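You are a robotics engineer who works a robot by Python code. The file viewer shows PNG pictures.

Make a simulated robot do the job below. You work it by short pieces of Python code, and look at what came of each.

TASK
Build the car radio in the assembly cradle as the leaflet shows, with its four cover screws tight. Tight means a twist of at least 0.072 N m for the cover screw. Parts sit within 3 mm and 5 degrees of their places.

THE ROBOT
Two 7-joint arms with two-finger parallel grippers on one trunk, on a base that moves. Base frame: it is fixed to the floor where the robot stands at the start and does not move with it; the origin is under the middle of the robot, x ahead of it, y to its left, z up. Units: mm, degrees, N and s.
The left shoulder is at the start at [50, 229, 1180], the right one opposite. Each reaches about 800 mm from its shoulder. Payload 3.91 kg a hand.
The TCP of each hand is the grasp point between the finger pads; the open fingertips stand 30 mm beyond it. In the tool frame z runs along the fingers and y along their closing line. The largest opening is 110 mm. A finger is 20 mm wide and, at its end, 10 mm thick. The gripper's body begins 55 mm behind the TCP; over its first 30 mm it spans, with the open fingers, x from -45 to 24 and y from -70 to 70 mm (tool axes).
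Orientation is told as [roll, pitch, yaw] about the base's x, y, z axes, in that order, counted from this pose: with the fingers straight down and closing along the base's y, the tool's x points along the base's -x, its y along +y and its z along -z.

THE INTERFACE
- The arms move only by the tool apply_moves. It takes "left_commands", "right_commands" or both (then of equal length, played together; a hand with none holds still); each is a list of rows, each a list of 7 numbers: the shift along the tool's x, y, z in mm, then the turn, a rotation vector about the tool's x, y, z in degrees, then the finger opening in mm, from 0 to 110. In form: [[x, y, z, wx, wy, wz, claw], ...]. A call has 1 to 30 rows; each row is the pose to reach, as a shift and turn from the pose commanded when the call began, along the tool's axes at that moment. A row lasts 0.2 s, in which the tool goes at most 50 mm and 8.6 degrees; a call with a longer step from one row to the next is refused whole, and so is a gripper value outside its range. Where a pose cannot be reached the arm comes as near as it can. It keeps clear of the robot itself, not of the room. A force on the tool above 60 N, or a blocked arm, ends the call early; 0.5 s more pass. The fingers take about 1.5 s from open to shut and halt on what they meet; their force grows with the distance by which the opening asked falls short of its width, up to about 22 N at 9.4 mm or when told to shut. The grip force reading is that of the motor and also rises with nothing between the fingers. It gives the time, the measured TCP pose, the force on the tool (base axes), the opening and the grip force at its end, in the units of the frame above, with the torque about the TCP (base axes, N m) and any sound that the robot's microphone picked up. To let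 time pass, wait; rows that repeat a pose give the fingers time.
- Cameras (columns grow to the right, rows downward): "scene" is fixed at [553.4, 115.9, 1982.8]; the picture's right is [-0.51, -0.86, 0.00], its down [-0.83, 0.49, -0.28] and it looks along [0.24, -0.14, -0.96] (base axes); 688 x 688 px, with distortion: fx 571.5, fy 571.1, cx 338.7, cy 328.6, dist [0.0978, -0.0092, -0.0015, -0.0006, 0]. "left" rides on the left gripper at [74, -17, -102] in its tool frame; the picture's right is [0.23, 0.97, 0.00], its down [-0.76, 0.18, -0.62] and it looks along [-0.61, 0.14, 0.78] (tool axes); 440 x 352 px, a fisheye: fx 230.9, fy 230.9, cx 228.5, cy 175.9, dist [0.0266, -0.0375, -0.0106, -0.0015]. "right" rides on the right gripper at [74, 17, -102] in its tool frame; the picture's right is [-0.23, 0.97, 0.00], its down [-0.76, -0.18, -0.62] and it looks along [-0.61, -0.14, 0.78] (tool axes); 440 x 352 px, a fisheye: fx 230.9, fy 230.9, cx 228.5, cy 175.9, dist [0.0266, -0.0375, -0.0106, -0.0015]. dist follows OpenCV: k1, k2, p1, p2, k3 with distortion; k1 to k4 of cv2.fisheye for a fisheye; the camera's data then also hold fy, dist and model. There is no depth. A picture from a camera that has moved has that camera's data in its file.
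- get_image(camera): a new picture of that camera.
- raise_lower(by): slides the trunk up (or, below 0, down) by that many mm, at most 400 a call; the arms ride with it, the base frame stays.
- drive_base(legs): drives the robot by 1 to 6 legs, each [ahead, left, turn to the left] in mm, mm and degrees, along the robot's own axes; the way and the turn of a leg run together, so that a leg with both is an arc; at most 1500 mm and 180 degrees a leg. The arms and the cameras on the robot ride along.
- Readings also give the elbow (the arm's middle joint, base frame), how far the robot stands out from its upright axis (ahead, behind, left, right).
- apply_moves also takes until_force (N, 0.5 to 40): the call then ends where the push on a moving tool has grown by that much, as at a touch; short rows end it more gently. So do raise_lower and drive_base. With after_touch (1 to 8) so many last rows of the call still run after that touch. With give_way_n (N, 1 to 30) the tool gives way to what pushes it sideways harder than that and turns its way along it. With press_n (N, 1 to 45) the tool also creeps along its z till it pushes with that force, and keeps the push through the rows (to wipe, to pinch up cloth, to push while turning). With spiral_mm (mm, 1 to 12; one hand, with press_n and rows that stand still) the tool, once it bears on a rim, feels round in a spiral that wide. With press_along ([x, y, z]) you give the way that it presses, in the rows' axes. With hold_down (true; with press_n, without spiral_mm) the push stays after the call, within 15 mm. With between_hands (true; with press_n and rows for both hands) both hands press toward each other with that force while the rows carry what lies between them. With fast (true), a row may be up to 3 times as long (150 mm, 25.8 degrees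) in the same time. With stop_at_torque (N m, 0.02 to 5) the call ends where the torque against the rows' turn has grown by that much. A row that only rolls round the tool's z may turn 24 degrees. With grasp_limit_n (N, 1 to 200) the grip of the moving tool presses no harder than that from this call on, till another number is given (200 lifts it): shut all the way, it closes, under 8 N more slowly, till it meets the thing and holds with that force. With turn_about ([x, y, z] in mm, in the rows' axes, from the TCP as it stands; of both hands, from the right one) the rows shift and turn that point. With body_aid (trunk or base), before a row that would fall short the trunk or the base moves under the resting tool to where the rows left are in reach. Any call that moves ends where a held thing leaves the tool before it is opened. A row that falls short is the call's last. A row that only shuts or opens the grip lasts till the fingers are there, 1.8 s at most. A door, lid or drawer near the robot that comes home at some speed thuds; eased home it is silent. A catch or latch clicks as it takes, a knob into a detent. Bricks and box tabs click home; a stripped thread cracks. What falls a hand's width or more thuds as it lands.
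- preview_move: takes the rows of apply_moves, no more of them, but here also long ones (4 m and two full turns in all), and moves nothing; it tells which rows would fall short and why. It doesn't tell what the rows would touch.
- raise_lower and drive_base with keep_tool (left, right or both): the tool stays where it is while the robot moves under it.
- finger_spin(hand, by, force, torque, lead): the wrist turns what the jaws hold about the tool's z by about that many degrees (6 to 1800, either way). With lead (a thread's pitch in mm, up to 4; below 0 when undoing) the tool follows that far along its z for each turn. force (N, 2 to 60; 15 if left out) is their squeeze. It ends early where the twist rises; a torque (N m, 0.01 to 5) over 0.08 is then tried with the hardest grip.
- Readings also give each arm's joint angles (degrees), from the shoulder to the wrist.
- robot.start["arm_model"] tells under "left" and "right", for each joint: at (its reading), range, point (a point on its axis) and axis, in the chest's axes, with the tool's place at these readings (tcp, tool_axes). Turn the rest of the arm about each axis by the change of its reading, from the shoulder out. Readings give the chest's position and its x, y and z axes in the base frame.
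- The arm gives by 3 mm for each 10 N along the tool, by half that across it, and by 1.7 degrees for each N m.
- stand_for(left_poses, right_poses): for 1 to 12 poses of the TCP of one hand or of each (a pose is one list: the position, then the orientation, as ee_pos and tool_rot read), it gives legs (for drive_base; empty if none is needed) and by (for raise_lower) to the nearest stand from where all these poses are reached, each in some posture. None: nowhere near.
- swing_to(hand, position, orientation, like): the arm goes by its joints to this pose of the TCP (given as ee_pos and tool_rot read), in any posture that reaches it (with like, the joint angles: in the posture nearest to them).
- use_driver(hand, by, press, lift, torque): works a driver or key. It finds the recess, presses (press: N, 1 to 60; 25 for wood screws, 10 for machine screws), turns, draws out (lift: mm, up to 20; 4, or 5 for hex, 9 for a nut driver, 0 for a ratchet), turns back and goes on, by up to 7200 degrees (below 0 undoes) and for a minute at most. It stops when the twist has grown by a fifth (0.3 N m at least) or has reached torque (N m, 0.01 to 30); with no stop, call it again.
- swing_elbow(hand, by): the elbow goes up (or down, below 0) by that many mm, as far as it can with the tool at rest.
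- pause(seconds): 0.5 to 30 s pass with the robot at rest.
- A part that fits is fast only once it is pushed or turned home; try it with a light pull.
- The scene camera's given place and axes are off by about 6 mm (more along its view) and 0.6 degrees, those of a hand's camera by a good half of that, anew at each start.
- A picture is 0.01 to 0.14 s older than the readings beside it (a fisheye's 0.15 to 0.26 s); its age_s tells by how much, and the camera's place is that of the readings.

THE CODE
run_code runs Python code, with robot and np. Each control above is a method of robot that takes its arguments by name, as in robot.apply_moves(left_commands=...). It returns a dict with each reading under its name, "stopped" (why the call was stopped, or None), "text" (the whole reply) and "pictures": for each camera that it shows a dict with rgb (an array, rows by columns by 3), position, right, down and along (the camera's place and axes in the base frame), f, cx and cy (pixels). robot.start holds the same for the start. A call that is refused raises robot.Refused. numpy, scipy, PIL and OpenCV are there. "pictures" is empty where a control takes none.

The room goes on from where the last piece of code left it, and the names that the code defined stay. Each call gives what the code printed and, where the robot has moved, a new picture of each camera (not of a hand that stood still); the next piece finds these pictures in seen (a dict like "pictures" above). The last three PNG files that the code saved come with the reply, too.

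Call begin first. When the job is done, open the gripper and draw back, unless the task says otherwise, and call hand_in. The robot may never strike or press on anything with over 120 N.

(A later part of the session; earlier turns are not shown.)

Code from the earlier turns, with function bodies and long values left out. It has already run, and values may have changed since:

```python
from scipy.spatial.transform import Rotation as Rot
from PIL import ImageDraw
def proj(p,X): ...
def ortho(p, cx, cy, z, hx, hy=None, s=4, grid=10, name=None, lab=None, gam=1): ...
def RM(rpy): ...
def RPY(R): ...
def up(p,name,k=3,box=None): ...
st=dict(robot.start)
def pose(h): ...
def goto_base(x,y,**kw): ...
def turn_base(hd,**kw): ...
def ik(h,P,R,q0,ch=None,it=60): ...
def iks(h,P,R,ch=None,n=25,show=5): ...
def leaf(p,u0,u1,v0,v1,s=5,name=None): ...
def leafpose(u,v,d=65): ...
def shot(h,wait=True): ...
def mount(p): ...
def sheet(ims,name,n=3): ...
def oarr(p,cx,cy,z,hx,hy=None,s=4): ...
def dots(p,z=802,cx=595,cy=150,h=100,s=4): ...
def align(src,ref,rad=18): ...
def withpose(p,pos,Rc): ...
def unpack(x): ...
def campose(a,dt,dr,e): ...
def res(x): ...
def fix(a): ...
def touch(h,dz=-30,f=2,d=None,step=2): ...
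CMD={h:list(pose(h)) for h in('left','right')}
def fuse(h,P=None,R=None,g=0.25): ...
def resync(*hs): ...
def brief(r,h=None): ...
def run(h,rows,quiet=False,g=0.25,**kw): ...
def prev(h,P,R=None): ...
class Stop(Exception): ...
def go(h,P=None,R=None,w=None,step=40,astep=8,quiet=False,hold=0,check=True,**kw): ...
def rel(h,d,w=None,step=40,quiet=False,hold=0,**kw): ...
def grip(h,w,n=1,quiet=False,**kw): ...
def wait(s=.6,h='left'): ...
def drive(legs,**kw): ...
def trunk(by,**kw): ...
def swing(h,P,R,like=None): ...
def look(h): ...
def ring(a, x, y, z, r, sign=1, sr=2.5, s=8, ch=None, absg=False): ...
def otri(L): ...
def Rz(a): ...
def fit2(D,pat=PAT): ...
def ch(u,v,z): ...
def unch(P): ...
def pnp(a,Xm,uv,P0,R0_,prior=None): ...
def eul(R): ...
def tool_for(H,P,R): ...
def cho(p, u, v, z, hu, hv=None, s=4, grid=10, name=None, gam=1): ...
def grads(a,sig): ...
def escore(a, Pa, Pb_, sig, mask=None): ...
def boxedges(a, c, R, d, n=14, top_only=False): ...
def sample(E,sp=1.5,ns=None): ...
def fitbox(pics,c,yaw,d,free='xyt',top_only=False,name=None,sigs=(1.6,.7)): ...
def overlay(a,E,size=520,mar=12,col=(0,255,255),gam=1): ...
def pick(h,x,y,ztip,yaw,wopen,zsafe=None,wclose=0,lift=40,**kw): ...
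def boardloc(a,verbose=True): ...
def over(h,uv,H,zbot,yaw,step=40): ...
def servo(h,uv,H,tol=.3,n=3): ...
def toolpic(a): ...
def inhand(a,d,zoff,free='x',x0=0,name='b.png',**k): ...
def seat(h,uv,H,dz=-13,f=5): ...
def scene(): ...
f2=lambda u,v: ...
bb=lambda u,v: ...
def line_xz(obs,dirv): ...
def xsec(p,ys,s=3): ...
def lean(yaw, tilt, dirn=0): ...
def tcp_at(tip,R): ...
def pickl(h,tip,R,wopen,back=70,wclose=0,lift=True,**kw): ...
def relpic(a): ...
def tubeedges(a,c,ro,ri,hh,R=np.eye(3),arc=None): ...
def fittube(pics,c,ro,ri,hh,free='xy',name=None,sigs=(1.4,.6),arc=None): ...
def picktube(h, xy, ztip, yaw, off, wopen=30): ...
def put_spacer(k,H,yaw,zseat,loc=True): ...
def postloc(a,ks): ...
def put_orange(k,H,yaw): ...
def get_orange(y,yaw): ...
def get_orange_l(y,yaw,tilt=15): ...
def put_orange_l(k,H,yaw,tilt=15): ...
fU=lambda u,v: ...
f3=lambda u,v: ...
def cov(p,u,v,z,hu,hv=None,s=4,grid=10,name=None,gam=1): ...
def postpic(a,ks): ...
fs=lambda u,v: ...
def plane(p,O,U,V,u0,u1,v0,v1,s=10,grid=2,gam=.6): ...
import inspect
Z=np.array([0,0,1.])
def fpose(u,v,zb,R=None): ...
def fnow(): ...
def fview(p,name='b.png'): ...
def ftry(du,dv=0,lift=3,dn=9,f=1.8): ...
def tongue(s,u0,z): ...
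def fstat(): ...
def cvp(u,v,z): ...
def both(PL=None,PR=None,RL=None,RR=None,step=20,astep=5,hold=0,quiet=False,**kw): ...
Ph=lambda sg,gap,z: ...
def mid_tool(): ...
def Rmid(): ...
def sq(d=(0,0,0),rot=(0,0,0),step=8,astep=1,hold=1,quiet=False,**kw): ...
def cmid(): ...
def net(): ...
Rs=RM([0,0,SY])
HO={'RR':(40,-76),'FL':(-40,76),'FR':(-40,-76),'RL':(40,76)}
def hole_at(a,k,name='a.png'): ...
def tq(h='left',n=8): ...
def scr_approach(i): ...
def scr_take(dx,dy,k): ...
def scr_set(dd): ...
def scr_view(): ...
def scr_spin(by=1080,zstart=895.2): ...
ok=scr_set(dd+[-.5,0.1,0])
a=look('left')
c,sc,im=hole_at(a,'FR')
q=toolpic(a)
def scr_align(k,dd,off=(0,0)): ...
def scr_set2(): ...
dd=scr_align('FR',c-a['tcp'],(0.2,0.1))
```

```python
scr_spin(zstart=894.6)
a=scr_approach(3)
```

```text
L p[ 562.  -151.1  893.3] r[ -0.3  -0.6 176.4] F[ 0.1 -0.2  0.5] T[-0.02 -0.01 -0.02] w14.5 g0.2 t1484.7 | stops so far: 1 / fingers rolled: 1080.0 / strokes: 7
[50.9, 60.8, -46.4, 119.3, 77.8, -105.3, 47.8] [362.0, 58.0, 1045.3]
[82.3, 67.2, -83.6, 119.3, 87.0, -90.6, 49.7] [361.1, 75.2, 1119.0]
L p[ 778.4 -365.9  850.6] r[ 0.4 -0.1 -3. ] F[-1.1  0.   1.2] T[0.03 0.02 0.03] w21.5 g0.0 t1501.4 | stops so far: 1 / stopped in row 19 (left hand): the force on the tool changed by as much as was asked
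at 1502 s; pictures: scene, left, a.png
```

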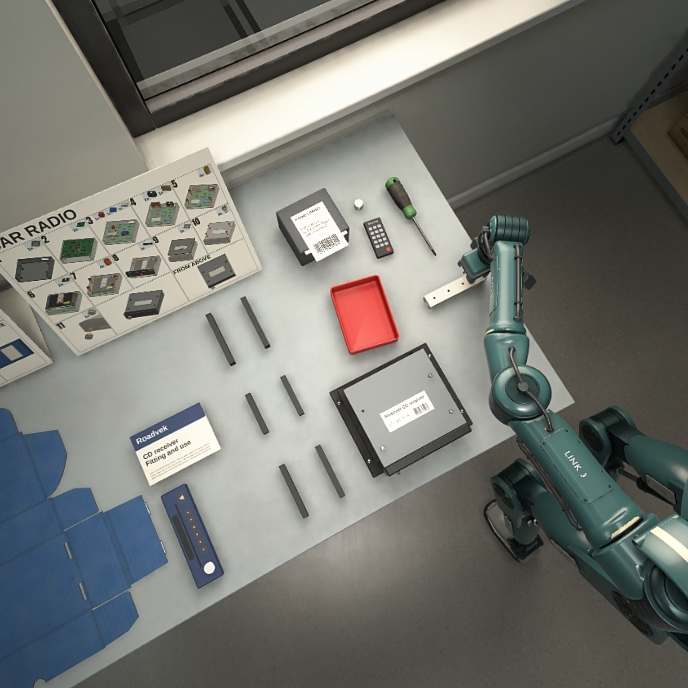

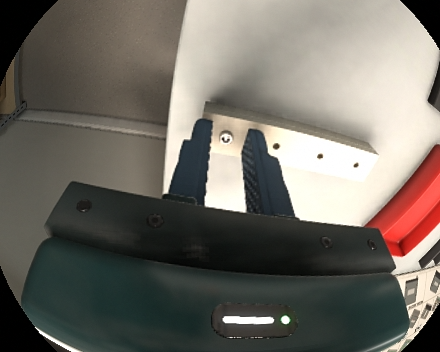

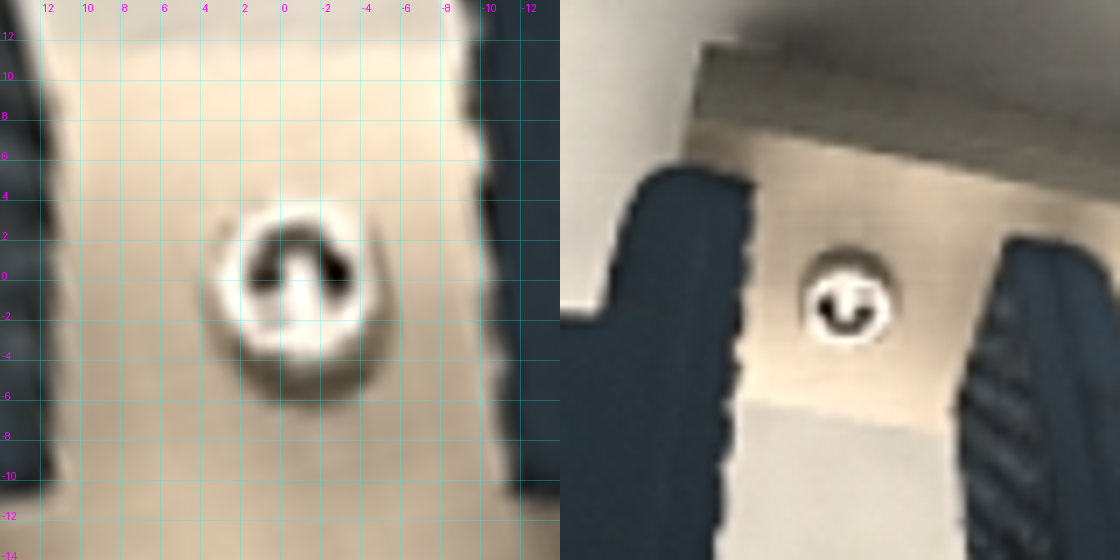

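```python
dd=scr_take(0.0,-0.9,'RL')
dd=scr_align('RL',dd,(0.0,0.1))
```

```text
L p[ 776.3 -368.2  850.2] r[ 0.3 -0.1 -2.4] F[ 0.  -0.1  0.7] T[ 0.01  0.03 -0.01] w8.3 g22.0 t1504.0 | stops so far: 1
L p[649.5  -1.9 915.1] r[ 0.1  0.  -2.7] F[-0.2  0.1 -0.4] T[-0.01 -0.02 -0.01] w8.3 g22.7 t1512.7 | stops so far: 1
[ 39.64  75.67 861.5 ] 3.1901808066628727 rel [ -0.55  -0.76 -53.73]
[76.3, 67.7, -78.4, 86.4, 85.0, -88.6, 16.0] [180.0, -150.0]
[ 39.79  76.43 861.5 ] 3.694114955725462 rel [  0.28   0.15 -52.24]
at 1514 s; pictures: scene, left, a.png, b.png
```

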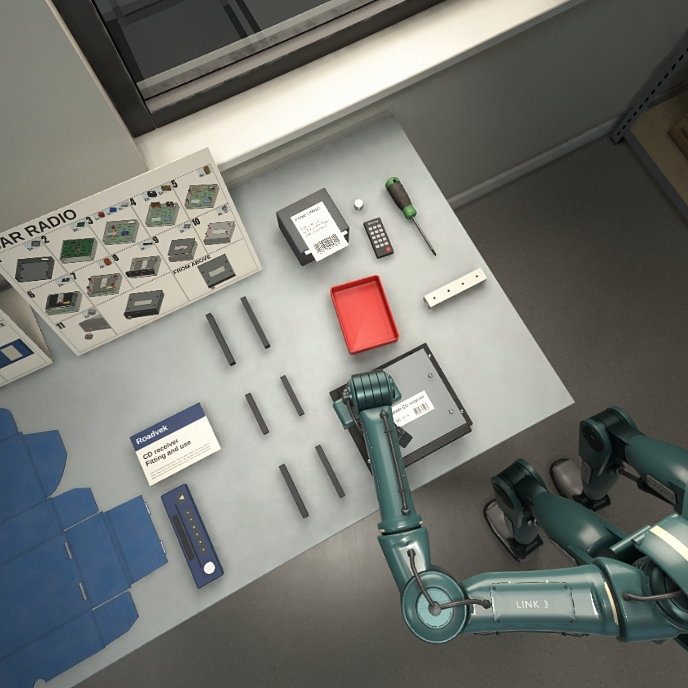

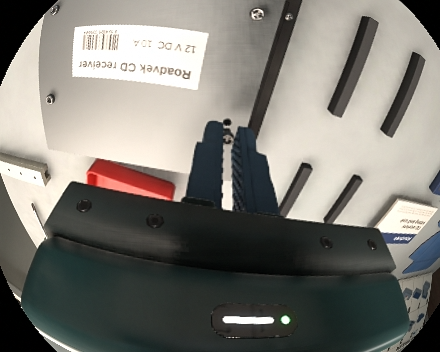

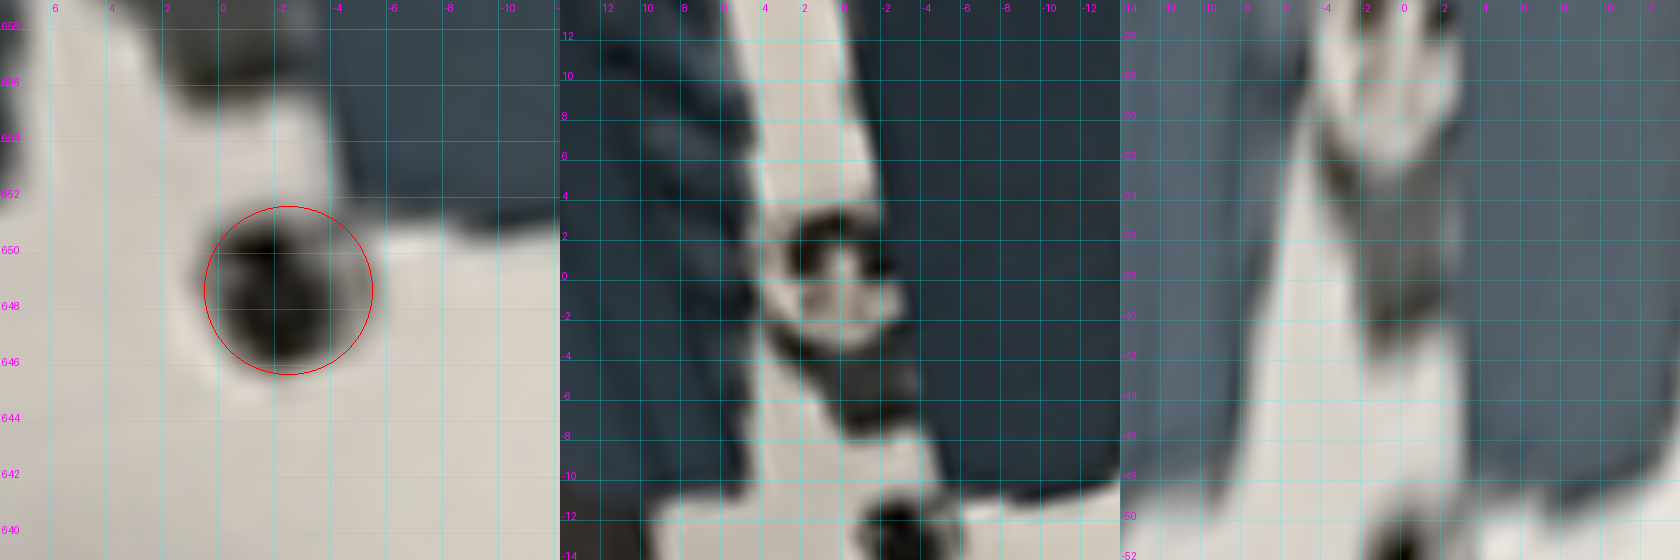

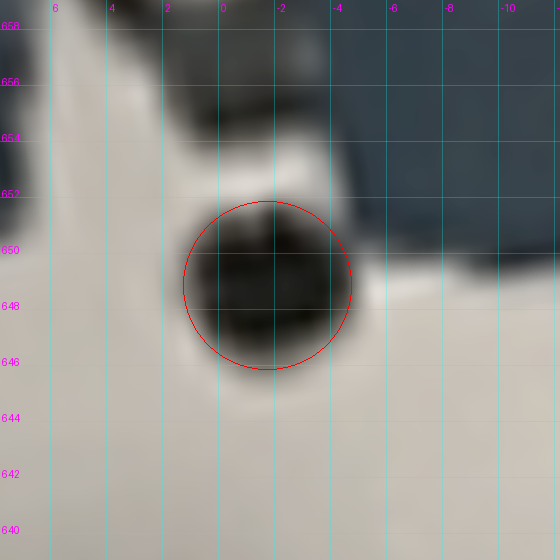

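```python
print(scr_set2())
```

```text
L p[648.8  -1.8 893.5] r[ 0.1  0.  -2.7] F[-0.2  0.4  0.1] T[ 0.05  0.01 -0.05] w8.3 g21.7 t1520.1 | stops so far: 1 / stopped in row 26 (left hand): the force on the tool changed by as much as was asked
L p[649.2  -1.8 893. ] r[   0.1    0.1 -162.9] F[1.7 1.6 2. ] T[ 0.09 -0.05  0.01] w8.3 g21.2 t1523.8 | stops so far: 1
dz -0.5
L p[649.3  -1.8 893. ] r[   0.1    0.  -163.1] F[0.1 0.6 0.9] T[ 0.01 -0.04  0.01] w8.3 g22.2 t1526.7 | stops so far: 1 / stopped in row 12 (left hand): the force on the tool changed by as much as was asked
dz -0.5
L p[648.   -3.1 892.3] r[ 0.1 -0.1 -2.6] F[0.2 0.4 1.4] T[ 0.   -0.01  0.01] w18.0 g0.0 t1529.5 | stops so far: 1
[648.46  -2.81 893.67] [68.2, 66.7, -71.1, 86.2, 81.6, -88.1, 15.7]
True
at 1530 s; pictures: scene, left, a.png
```

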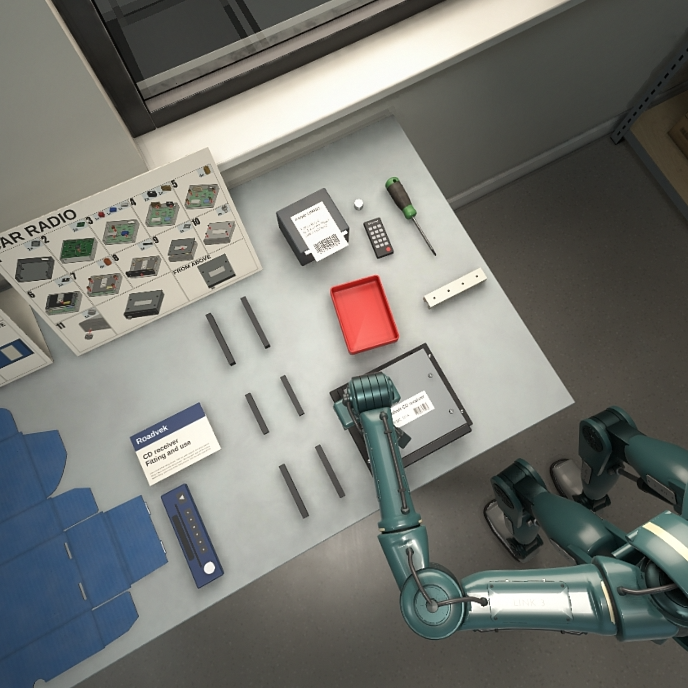

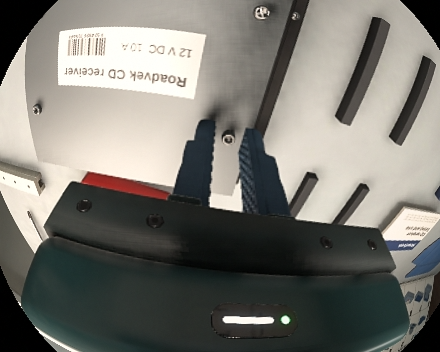

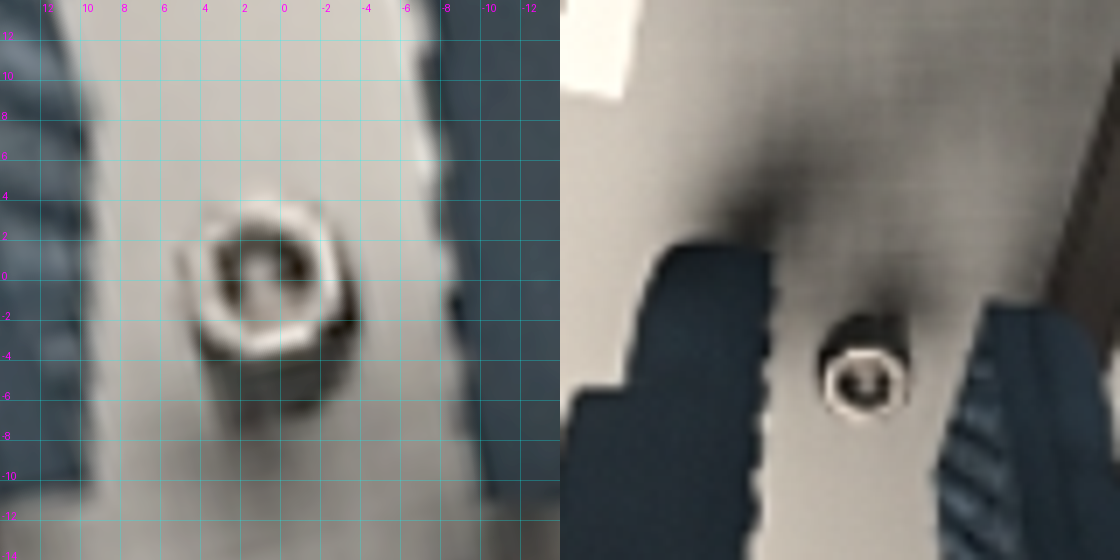

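```python
rel('left',[0.2,0.6,0.8],step=3,quiet=True)
scr_spin(zstart=894.4)
go('left',ch(25,10,935),Rs,w=80,step=30,hold=1)
a=look('left'); up(a,'a.png',2)
sheet([cho(a,*HO[k],865,12,12,s=15,grid=2,gam=.7) for k in ('RL','RR','FL','FR')],'b.png',4)
```

```text
L p[648.6  -1.4 893.1] r[-0.7 -0.4 -3.4] F[-0.1 -0.6  0. ] T[ 0.01  0.01 -0.01] w14.8 g0.0 t1591.5 | stops so far: 1 / fingers rolled: 1080.0 / strokes: 8
[49.9, 59.7, -35.8, 87.2, 69.1, -106.0, 12.7] [367.2, 56.8, 1044.5]
[75.6, 67.8, -75.2, 87.0, 84.4, -90.9, 16.0] [358.3, 75.4, 1118.7]
L p[630.8 -66.3 933.7] r[-0.3 -0.1 -2.4] F[ 0.1  0.4 -0.8] T[-0.02  0.    0.02] w79.9 g0.0 t1596.8 | stops so far: 1
at 1597 s; pictures: scene, left, a.png, b.png
```

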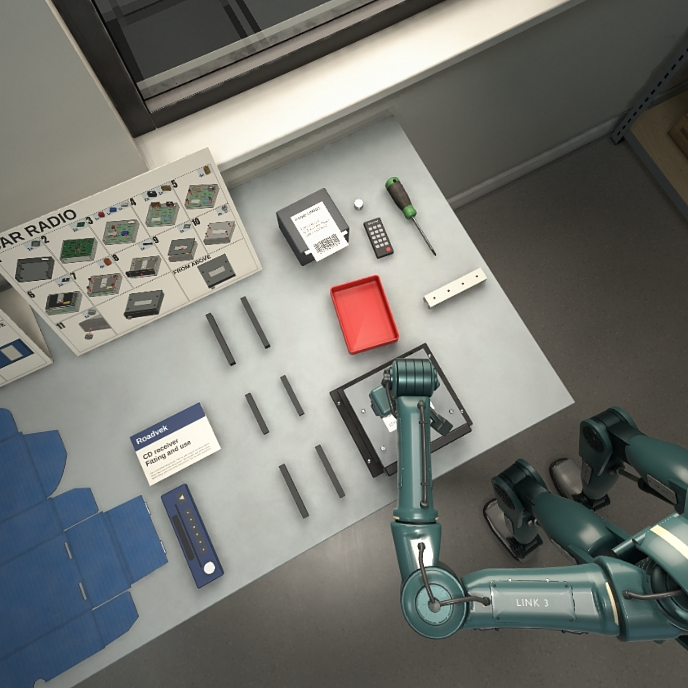

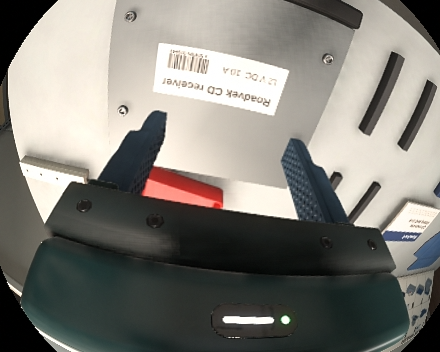

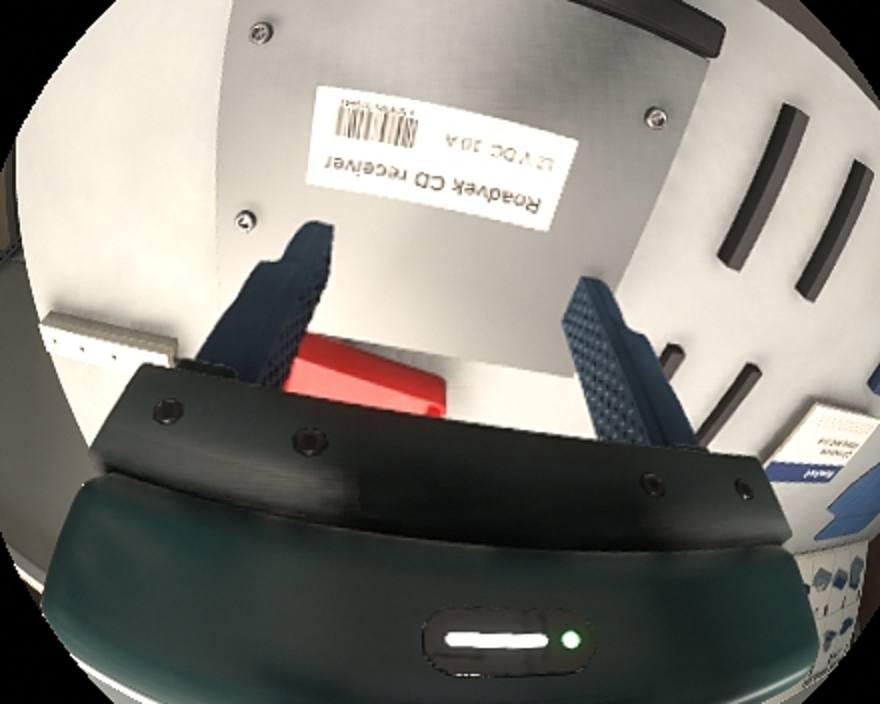

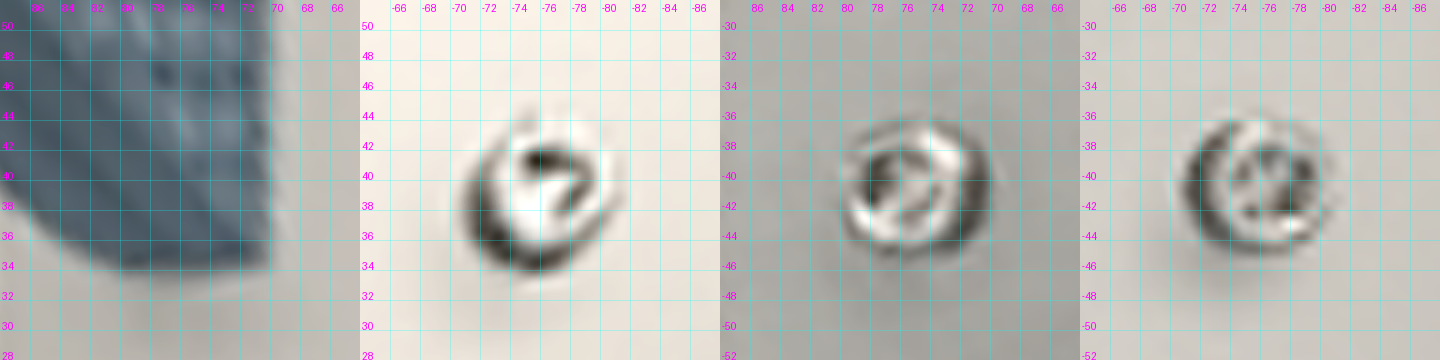

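```python
bx,by,bh=st['robot x, y, heading']
go('left',[bx+370,by+380,990],[0,0,-2],w=70,step=35,quiet=True)
goto_base(160,-720)
if abs(st['robot x, y, heading'][2])>.6: turn_base(0)
goto_base(660,-720)
print(st['chest position'],st['left_joint angles'],st['stands out'])
go('left',[1035,-324,900],[0,0,-2],step=30,hold=1)
a=look('left'); up(a,'a.png',2); DA=a
ortho(a,975,-324,816,115,35,s=5,grid=10,name='b.png',gam=.8)
print(st['left_joint angles'],st['left_elbow'])
```

```text
base [162.0, -717.5, -0.2] L [532.2, -340.1, 989.3] R [480.4, -981.0, 1010.9] 
base [659.8, -724.4, -0.5] L [1034.8, -348.1, 990.1] R [979.0, -989.1, 1011.2] 
[661.3, -724.1, 1146.7] [76.4, 81.8, -69.1, 116.7, 91.7, -97.8, 33.1] [416.0, 295.0, 597.0, 579.0]
L p[1034.3 -324.4  899.5] r[-0.2  0.1 -1.8] F[-0.4  0.3 -0.1] T[0.   0.02 0.02] w69.9 g0.1 t1606.2 | stops so far: 1
[65.7, 84.0, -75.1, 113.5, 84.2, -82.3, 28.5] [770.2, -190.2, 1132.0]
at 1607 s; pictures: scene, right, left, a.png, b.png
```

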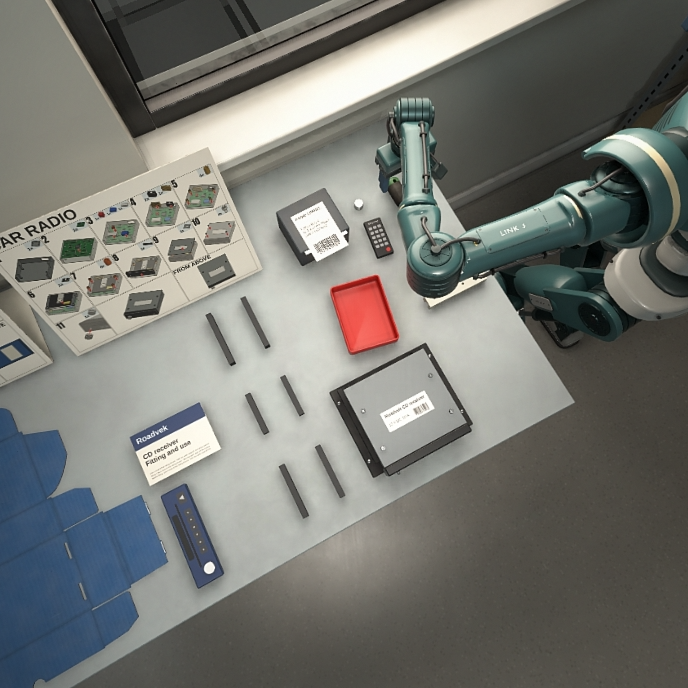

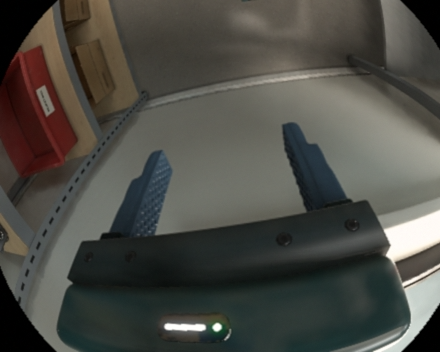

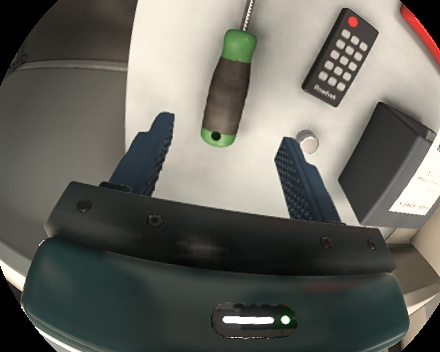

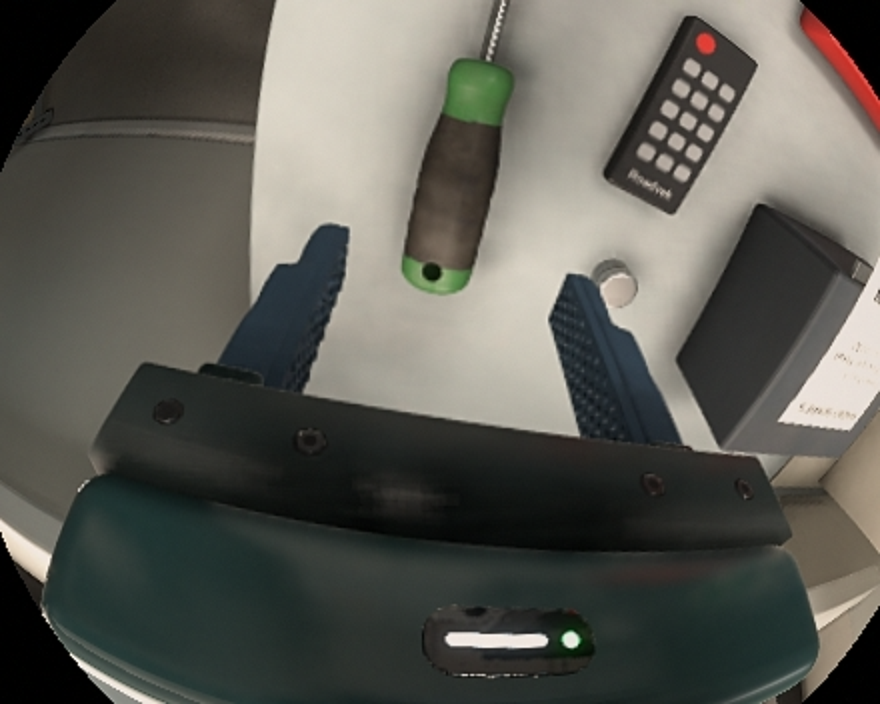

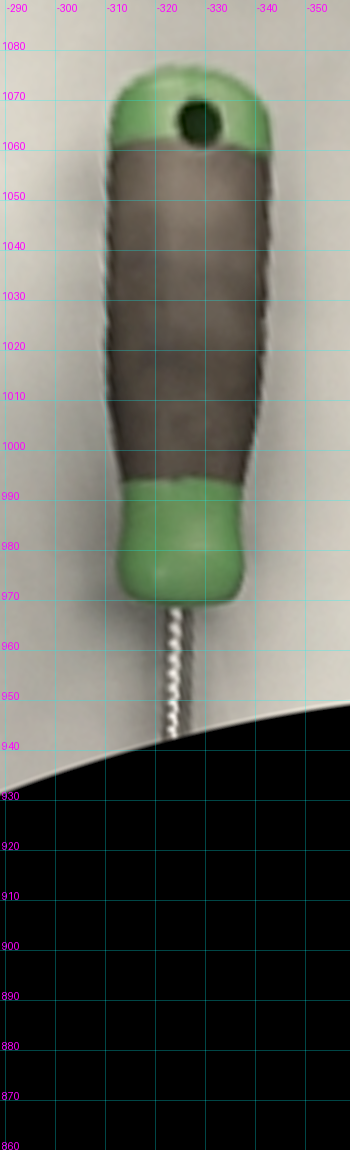

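```python
bx,by,bh=st['robot x, y, heading']
def Hpose(th,A,zl,gl=1005,gr=1045,ryaw=None):
    zt=np.array([np.cos(np.radians(th)),np.sin(np.radians(th)),0]); xt=np.array([0,0,-1.])
    RL=np.column_stack([xt,np.cross(zt,xt),zt]); PL=np.r_[A,zl]-14*zt
    RR=RM([0,0,th+90 if ryaw is None else ryaw]); PR=np.r_[A,zl+gr-gl]
    return PL,RL,PR,RR
for th,ax,ay in [(-45,450,-30),(-60,450,-30),(-60,420,-60),(-30,480,0),(-80,420,-60)]:
    PL,RL,PR,RR=Hpose(th,[bx+ax,by+ay],1010)
    print(th,ax,ay,RPY(RL)); iks('left',PL,RL,n=14,show=2); iks('right',PR,RR,n=14,show=2)
def prev2(wl,wr):
    out={}
    for h,wp in (('left',wl),('right',wr)):
        p0,R0=CMD[h]; rows=[]
        for P,R,w in wp: rows.append(list(map(float,np.r_[R0.T@(np.array(P)-p0),Rot.from_matrix(R0.T@R).as_rotvec(degrees=True),w])))
        out[h+'_commands']=rows
    return robot.preview_move(**out)['text']
PL,RL,PR,RR=Hpose(-60,[bx+450,by-30],1010)
for ry in (30,120,-60):
  RR=RM([0,0,ry])
  wl=[(CMD['left'][0]+[0,0,120],CMD['left'][1],32)]+[(PL,RL,32)]*7
  wr=[(CMD['right'][0]+[0,0,100],CMD['right'][1],50),(CMD['right'][0]+[0,0,120],RR,50)]+[(PR+[0,0,d],RR,50) for d in (80,30,15,0,-10,-20)]
  print(ry,prev2(wl,wr))
```

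```text
solution.py:74: UserWarning: Gimbal lock detected. Setting third angle to zero since it is not possible to uniquely determine all angles.
-45 450 -30 [-45. -90.   0.]
  m17 [ 42.  38. -70. 127. -21. -36.  71.] elbow [ 893. -322.  964.]
  m17 [  1.  -1. -23. 127.  32. -43. -25.] elbow [ 738. -512.  839.]
  m22 [104.  18. -91.  91. 103. -93.  27.] elbow [ 1000. -1034.  1220.]
  m17 [ 99.  18. -85.  91.  98. -98.  28.] elbow [ 1005. -1033.  1196.]
-60 450 -30 [-60. -90.   0.]
  m23 [ 51.  44. -74. 121. -17. -13.  77.] elbow [ 903. -296. 1004.]
  m23 [ 54.  45. -77. 121. -24. -14.  85.] elbow [ 908. -294. 1013.]
  m32 [ 122.   14. -115.   91.  122.  -76.   35.] elbow [  971. -1013.  1305.]
  m20 [102.  18. -88.  91. 101. -95.  43.] elbow [ 1003. -1034.  1210.]
-60 420 -60 [-60. -90.   0.]
  m19 [ 49.  40. -76. 125. -17. -21.  73.] elbow [ 910. -316.  989.]
  m19 [  83.   38. -113.  125.  -47.  -37.  122.] elbow [ 971. -325. 1111.]
code7:28: RuntimeWarning: divide by zero encountered in scalar divide
  dq=np.degrees(dq); dq*=min(1,25/np.abs(dq).max())
  m13 [  95.   24.  -79.  101.   97. -102.   47.] elbow [  997. -1066.  1178.]
  m2 [ 147.    1. -145.  101.  156.  -54.   13.] elbow [ 890. -953. 1401.]
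-30 480 0 [-30. -90.   0.]
  m18 [ 32.  32. -60. 126. -25. -47.  63.] elbow [ 871. -349.  924.]
  m18 [  79.   36. -109.  126.  -29.  -66.  106.] elbow [ 973. -333. 1091.]
  m24 [105.  10. -94.  79. 105. -91.   7.] elbow [1006. -994. 1228.]
  m21 [ 127.    2. -126.   79.  135.  -71.   -5.] elbow [ 965. -954. 1324.]
-80 420 -60 [-80. -90.   0.]
  m31 [ 53.  41. -72. 113. -43.  12. 105.] elbow [ 917. -311. 1003.]
  m31 [ 38.  35. -55. 113. -73.  23. 127.] elbow [ 889. -333.  950.]
  m16 [  97.   24.  -82.  101.  -81.   99. -113.] elbow [  995. -1068.  1189.]
  m9 [  91.   23.  -74.  101.   94. -106.   68.] elbow [ 1000. -1062.  1158.]
30 every row is in reach
120 right hand would fall short: row 2, 3, 4, 5, 6, 7, 8 (row 2: joint 6, 7 at its end (1 is at the shoulder); short by 10.0 mm and 61.0 degrees; another posture of the arm reaches the last pose; with body_aid the robot looks for a place from which the rows are in reach)
-60 every row is in reach
at 1607 s; pictures: scene
```

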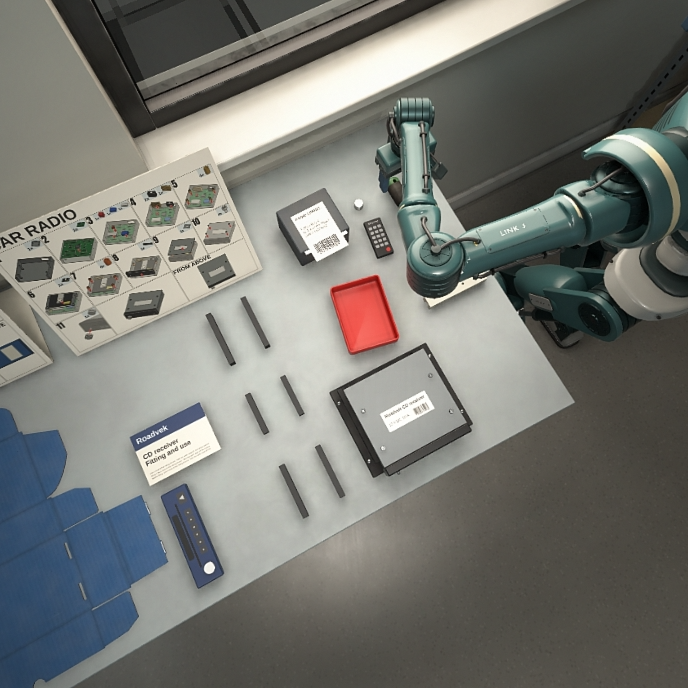

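```python
Rd=RM([0,0,-1.2]); DP=np.array([1020,-326.3,832.5])
go('left',DP+[0,0,45],Rd,w=56,step=15,hold=1,quiet=True)
r=rel('left',[0,0,-45],step=3,until_force=3)
a=look('left'); DB=a
i0=ortho(toolpic(a),-20,0,-16.5,65,30,s=6,grid=5,lab=10,gam=.8)
assert not r['stopped']
run('left',[[0,0,0,0,0,0,w] for w in (50,45,41,37.5)],g=0,quiet=True)
grip('left',0,2); DG=(CMD['left'][0].copy(),CMD['left'][1].copy())
b=look('left'); DC=b
i1=ortho(toolpic(b),-20,0,-16.5,65,30,s=6,grid=5,lab=10,gam=.8)
rel('left',[0,0,30],step=5,hold=3)
c=look('left'); DD=c
i2=ortho(toolpic(c),-20,0,-16.5,65,30,s=6,grid=5,lab=10,gam=.8)
sheet([i0,i1,i2],'a.png',3); print(st['left_mean force'])
```

```text
L p[1021.5 -326.4  832. ] r[-0.3 -0.1 -1.3] F[0.7 0.4 0.5] T[-0.01  0.01 -0.02] w55.4 g0.0 t1611.2 | stops so far: 1
L p[1021.5 -326.4  832.2] r[-0.3 -0.1 -1.3] F[-0.7 -0.1  0.7] T[ 0.    0.   -0.02] w32.6 g21.9 t1613.7 | stops so far: 1
L p[1019.8 -325.3  861.4] r[-0.3 -0.2 -1.3] F[ 0.2  0.2 -0.4] T[ 0.02 -0.04  0.  ] w32.6 g21.8 t1616.3 | stops so far: 1
[0.11, 0.26, -0.69]
at 1617 s; pictures: scene, left, a.png
```

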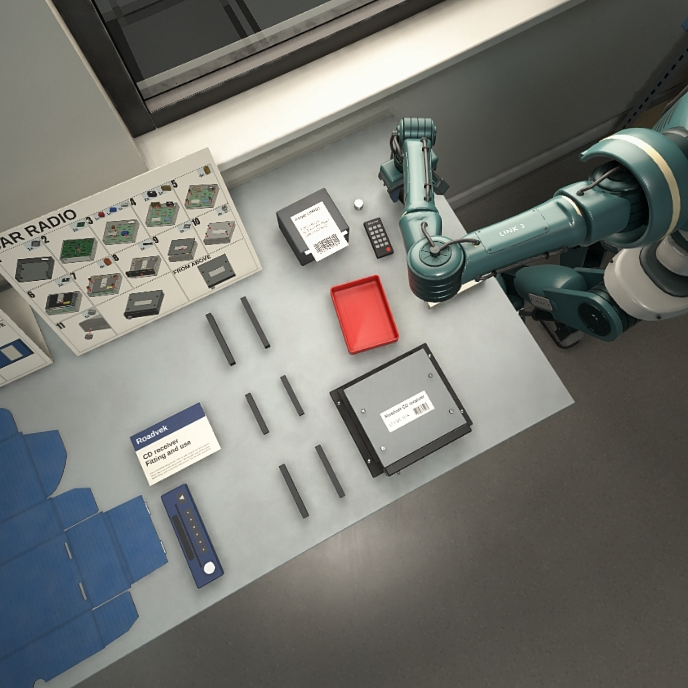

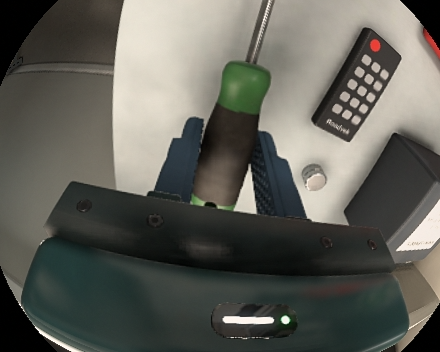

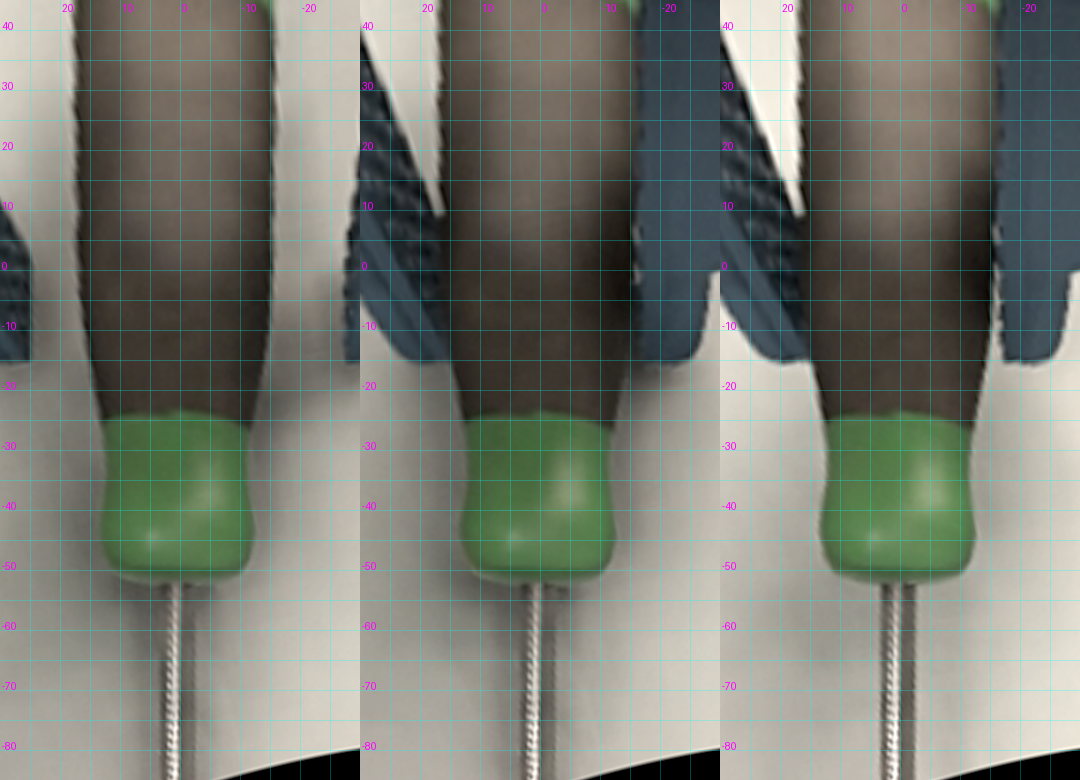

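```python
rel('left',[0,0,150],step=20,quiet=True)
goto_base(160,-720)
goto_base(170,-255)
bx,by,bh=st['robot x, y, heading']
A=np.array([bx+450,by-30.]); TH=-60
zt=np.array([np.cos(np.radians(TH)),np.sin(np.radians(TH)),0]); xt=np.array([0,0,-1.])
RLh=np.column_stack([xt,np.cross(zt,xt),zt]); PLh=np.r_[A,1010]-16.2*zt
print(prev('left',PLh,RLh))
go('right',[bx+380,by-260,1120],[0,0,30],w=52,step=30,astep=6,quiet=True)
print(st['chest position'],st['right_joint angles'])
go('left',PLh+[0,0,40],RLh,step=20,astep=5,quiet=True)
go('left',PLh,RLh,step=15,hold=1)
print(st['left_joint angles'],st['left_elbow'])
c=look('left'); ortho(toolpic(c),-20,0,-16.5,65,30,s=6,grid=5,lab=10,gam=.8,name='a.png')
```

```text
base [163.2, -717.3, -0.8] L [523.1, -321.0, 1013.3] R [483.4, -983.0, 1010.4] 
base [173.1, -255.0, -0.7] L [529.6, 138.7, 1011.6] R [488.2, -523.5, 1010.2] 
every row is in reach
[171.8, -256.7, 1146.3] [105.1, 57.4, -76.5, 111.7, -71.5, 110.9, -151.9]
L p[ 615.1 -269.2 1010. ] r[ 115.3  -89.8 -175.3] F[ 1.   1.  -1.1] T[ 0.    0.02 -0.01] w32.6 g22.0 t1634.1 | stops so far: 1
[40.7, 42.1, -62.2, 120.9, 15.9, -12.2, 38.8] [396.0, 165.3, 969.0]
at 1635 s; pictures: scene, right, left, a.png
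```

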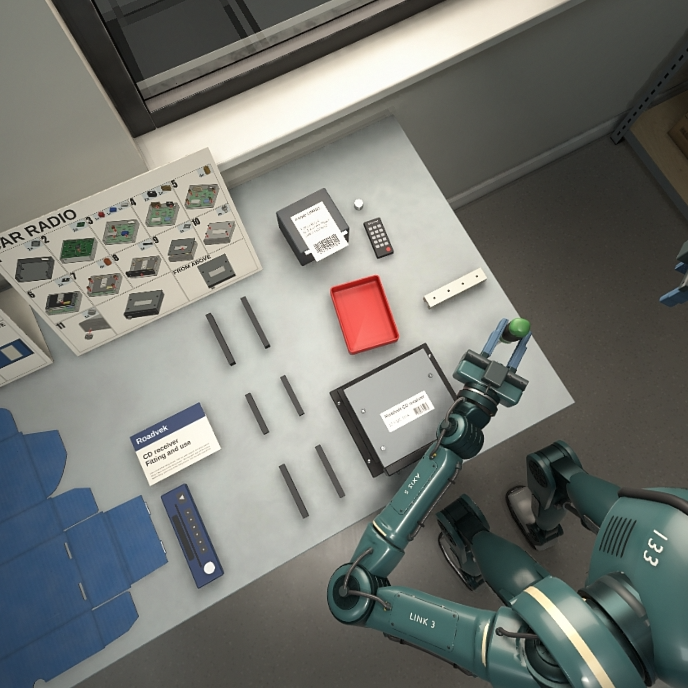

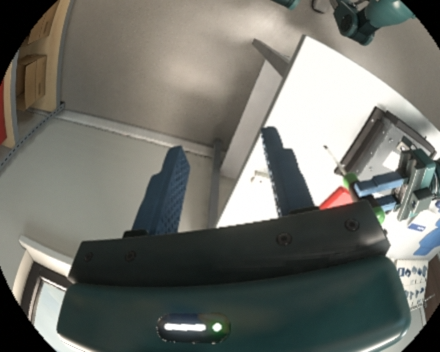

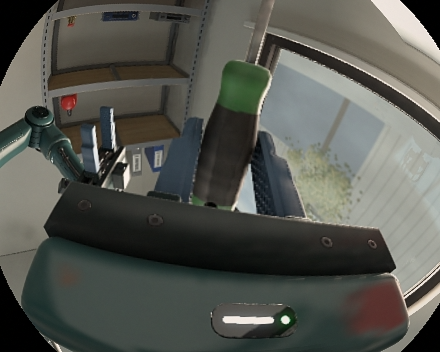

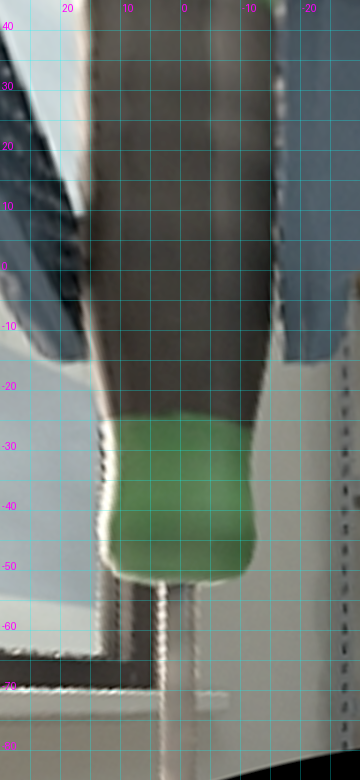

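```python
print(st['trunk travel left (down, up)'])
trunk(90,keep_tool='left')
Pq=np.array([bx+400,by-400,1120.])
go('right',Pq,[0,0,0],step=30,astep=6,quiet=True)
o=iks('right',Pq,RM([0,0,0]),n=20,show=4)
q,ok=ik('right',Pq,RM([0,0,0]),[90,60,-90,100,90,-90,0]); print(q,ok)
swing('right',Pq,[0,0,0],like=q)
print(st['left_ee_pos'],st['left_joint angles'],st['chest position'])
```

```text
[-368.0, 135.0]
L p[ 614.7 -270.9 1008.4] r[  95.2  -89.8 -155.1] F[ 0.1 -1.  -1.1] T[ 0.   -0.02  0.02] w32.6 g22.4 R p[ 553.6 -513.9 1210.8] r[ 0.1  0.1 29.7] F[-0.3 -0.4  0.3] T[0.01 0.   0.01] w51.8 g0.0 t1636.7 | stops so far: 1
chest [171.0, -257.1, 1237.6] [482.0, 295.0, 477.0, 546.0]
  m22 [ 126.   74. -119.  106.  101.  -93.   29.] elbow [ 301. -782. 1289.]
  m8 [136. -15. 131. 106.  48.  60. 117.] elbow [ 439. -423. 1446.]
  m5 [  68.   73.  -50.  106.  -91.  110. -150.] elbow [ 318. -779. 1210.]
  m4 [145.  -6. 143. 106.  32.  52. 129.] elbow [ 410. -469. 1481.]
[  97.99   75.99  -85.94  105.94   95.18 -100.81   29.77] True
R p[ 574.1 -655.1 1121.3] r[ 0.1 -0.1  0. ] F[0.  0.8 0.6] T[ 0.05 -0.01 -0.02] w51.8 g0.0 t1644.1 | stops so far: 1
[90.3, 76.2, -78.1, 106.2, 93.6, -101.4, 29.7] [307.3, -783.4, 1247.6]
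[615.4, -270.6, 1009.8] [28.7, 38.1, -61.5, 109.6, -8.1, 0.1, 50.7] [171.4, -256.6, 1243.4]
at 1644 s; pictures: scene, right, left
```

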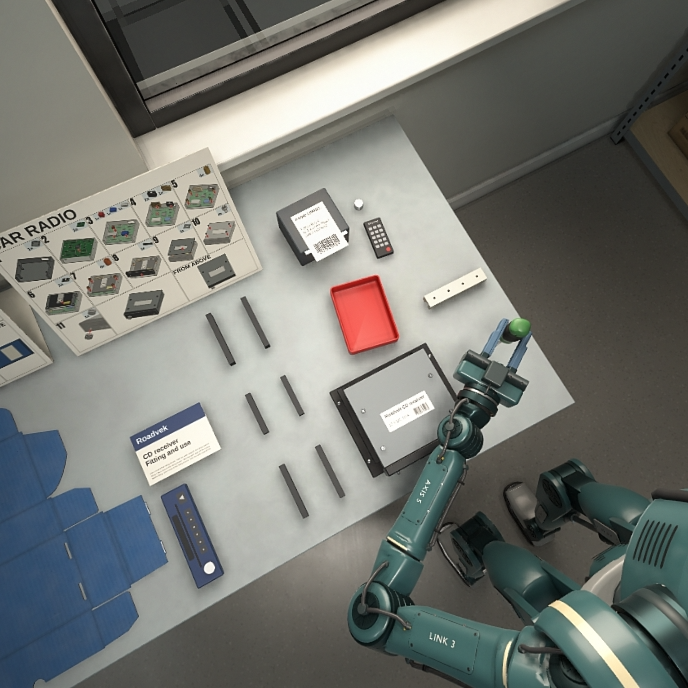

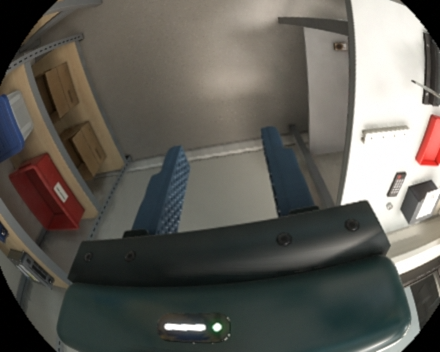

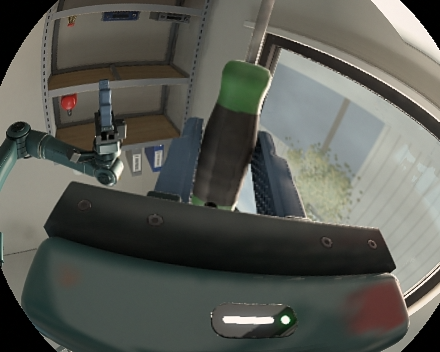

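```python
def drv_axis():
    P,R=CMD['left']; return P+16.3*R[:,2],R[:,0],R
go('left',PLh,RLh,quiet=True,hold=2)
G,ax,RLc=drv_axis(); print(G,ax)
RRh=np.column_stack([np.cross(-RLc[:,2],ax),-RLc[:,2],ax]); print(RPY(RRh))
go('right',G-ax*135+[0,-120,0],RRh,w=52,step=30,astep=6,quiet=True)
go('right',G-ax*135,RRh,step=20,quiet=True)
go('right',G-ax*100,RRh,step=10,hold=2)
print(st['right_joint angles'],st['right_elbow'])
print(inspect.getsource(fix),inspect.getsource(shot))
b=shot('right'); im=up(b,'a.png',3); d=ImageDraw.Draw(im)
for t in np.arange(-55,152,5.):
    x,y=(proj(b,G+ax*t)+.5)*3; d.ellipse([x-1.5,y-1.5,x+1.5,y+1.5],fill=(255,0,0))
P,R=pose('right')
for sx in (-10,10):
    for sy in (-26,26):
        x,y=(proj(b,P+R@[sx,sy,30])+.5)*3; d.ellipse([x-2,y-2,x+2,y+2],fill=(255,255,0))
im.save('a.png')
```

```text
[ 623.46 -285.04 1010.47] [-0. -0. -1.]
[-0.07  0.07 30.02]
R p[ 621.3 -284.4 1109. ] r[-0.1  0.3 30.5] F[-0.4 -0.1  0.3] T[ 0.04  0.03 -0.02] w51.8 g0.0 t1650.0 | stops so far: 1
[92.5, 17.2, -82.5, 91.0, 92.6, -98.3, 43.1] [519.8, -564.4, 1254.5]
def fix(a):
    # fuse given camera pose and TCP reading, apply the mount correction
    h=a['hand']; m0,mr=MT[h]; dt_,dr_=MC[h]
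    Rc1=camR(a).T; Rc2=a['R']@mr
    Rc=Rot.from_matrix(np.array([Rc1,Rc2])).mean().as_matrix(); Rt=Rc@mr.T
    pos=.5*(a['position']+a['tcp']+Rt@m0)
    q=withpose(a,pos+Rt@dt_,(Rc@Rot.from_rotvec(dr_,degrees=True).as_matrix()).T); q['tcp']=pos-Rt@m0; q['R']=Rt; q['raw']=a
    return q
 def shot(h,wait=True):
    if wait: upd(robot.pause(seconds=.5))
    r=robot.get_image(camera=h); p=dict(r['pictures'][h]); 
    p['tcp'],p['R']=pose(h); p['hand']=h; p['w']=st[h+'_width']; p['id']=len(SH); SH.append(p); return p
at 1651 s; pictures: scene, right, left, a.png
```

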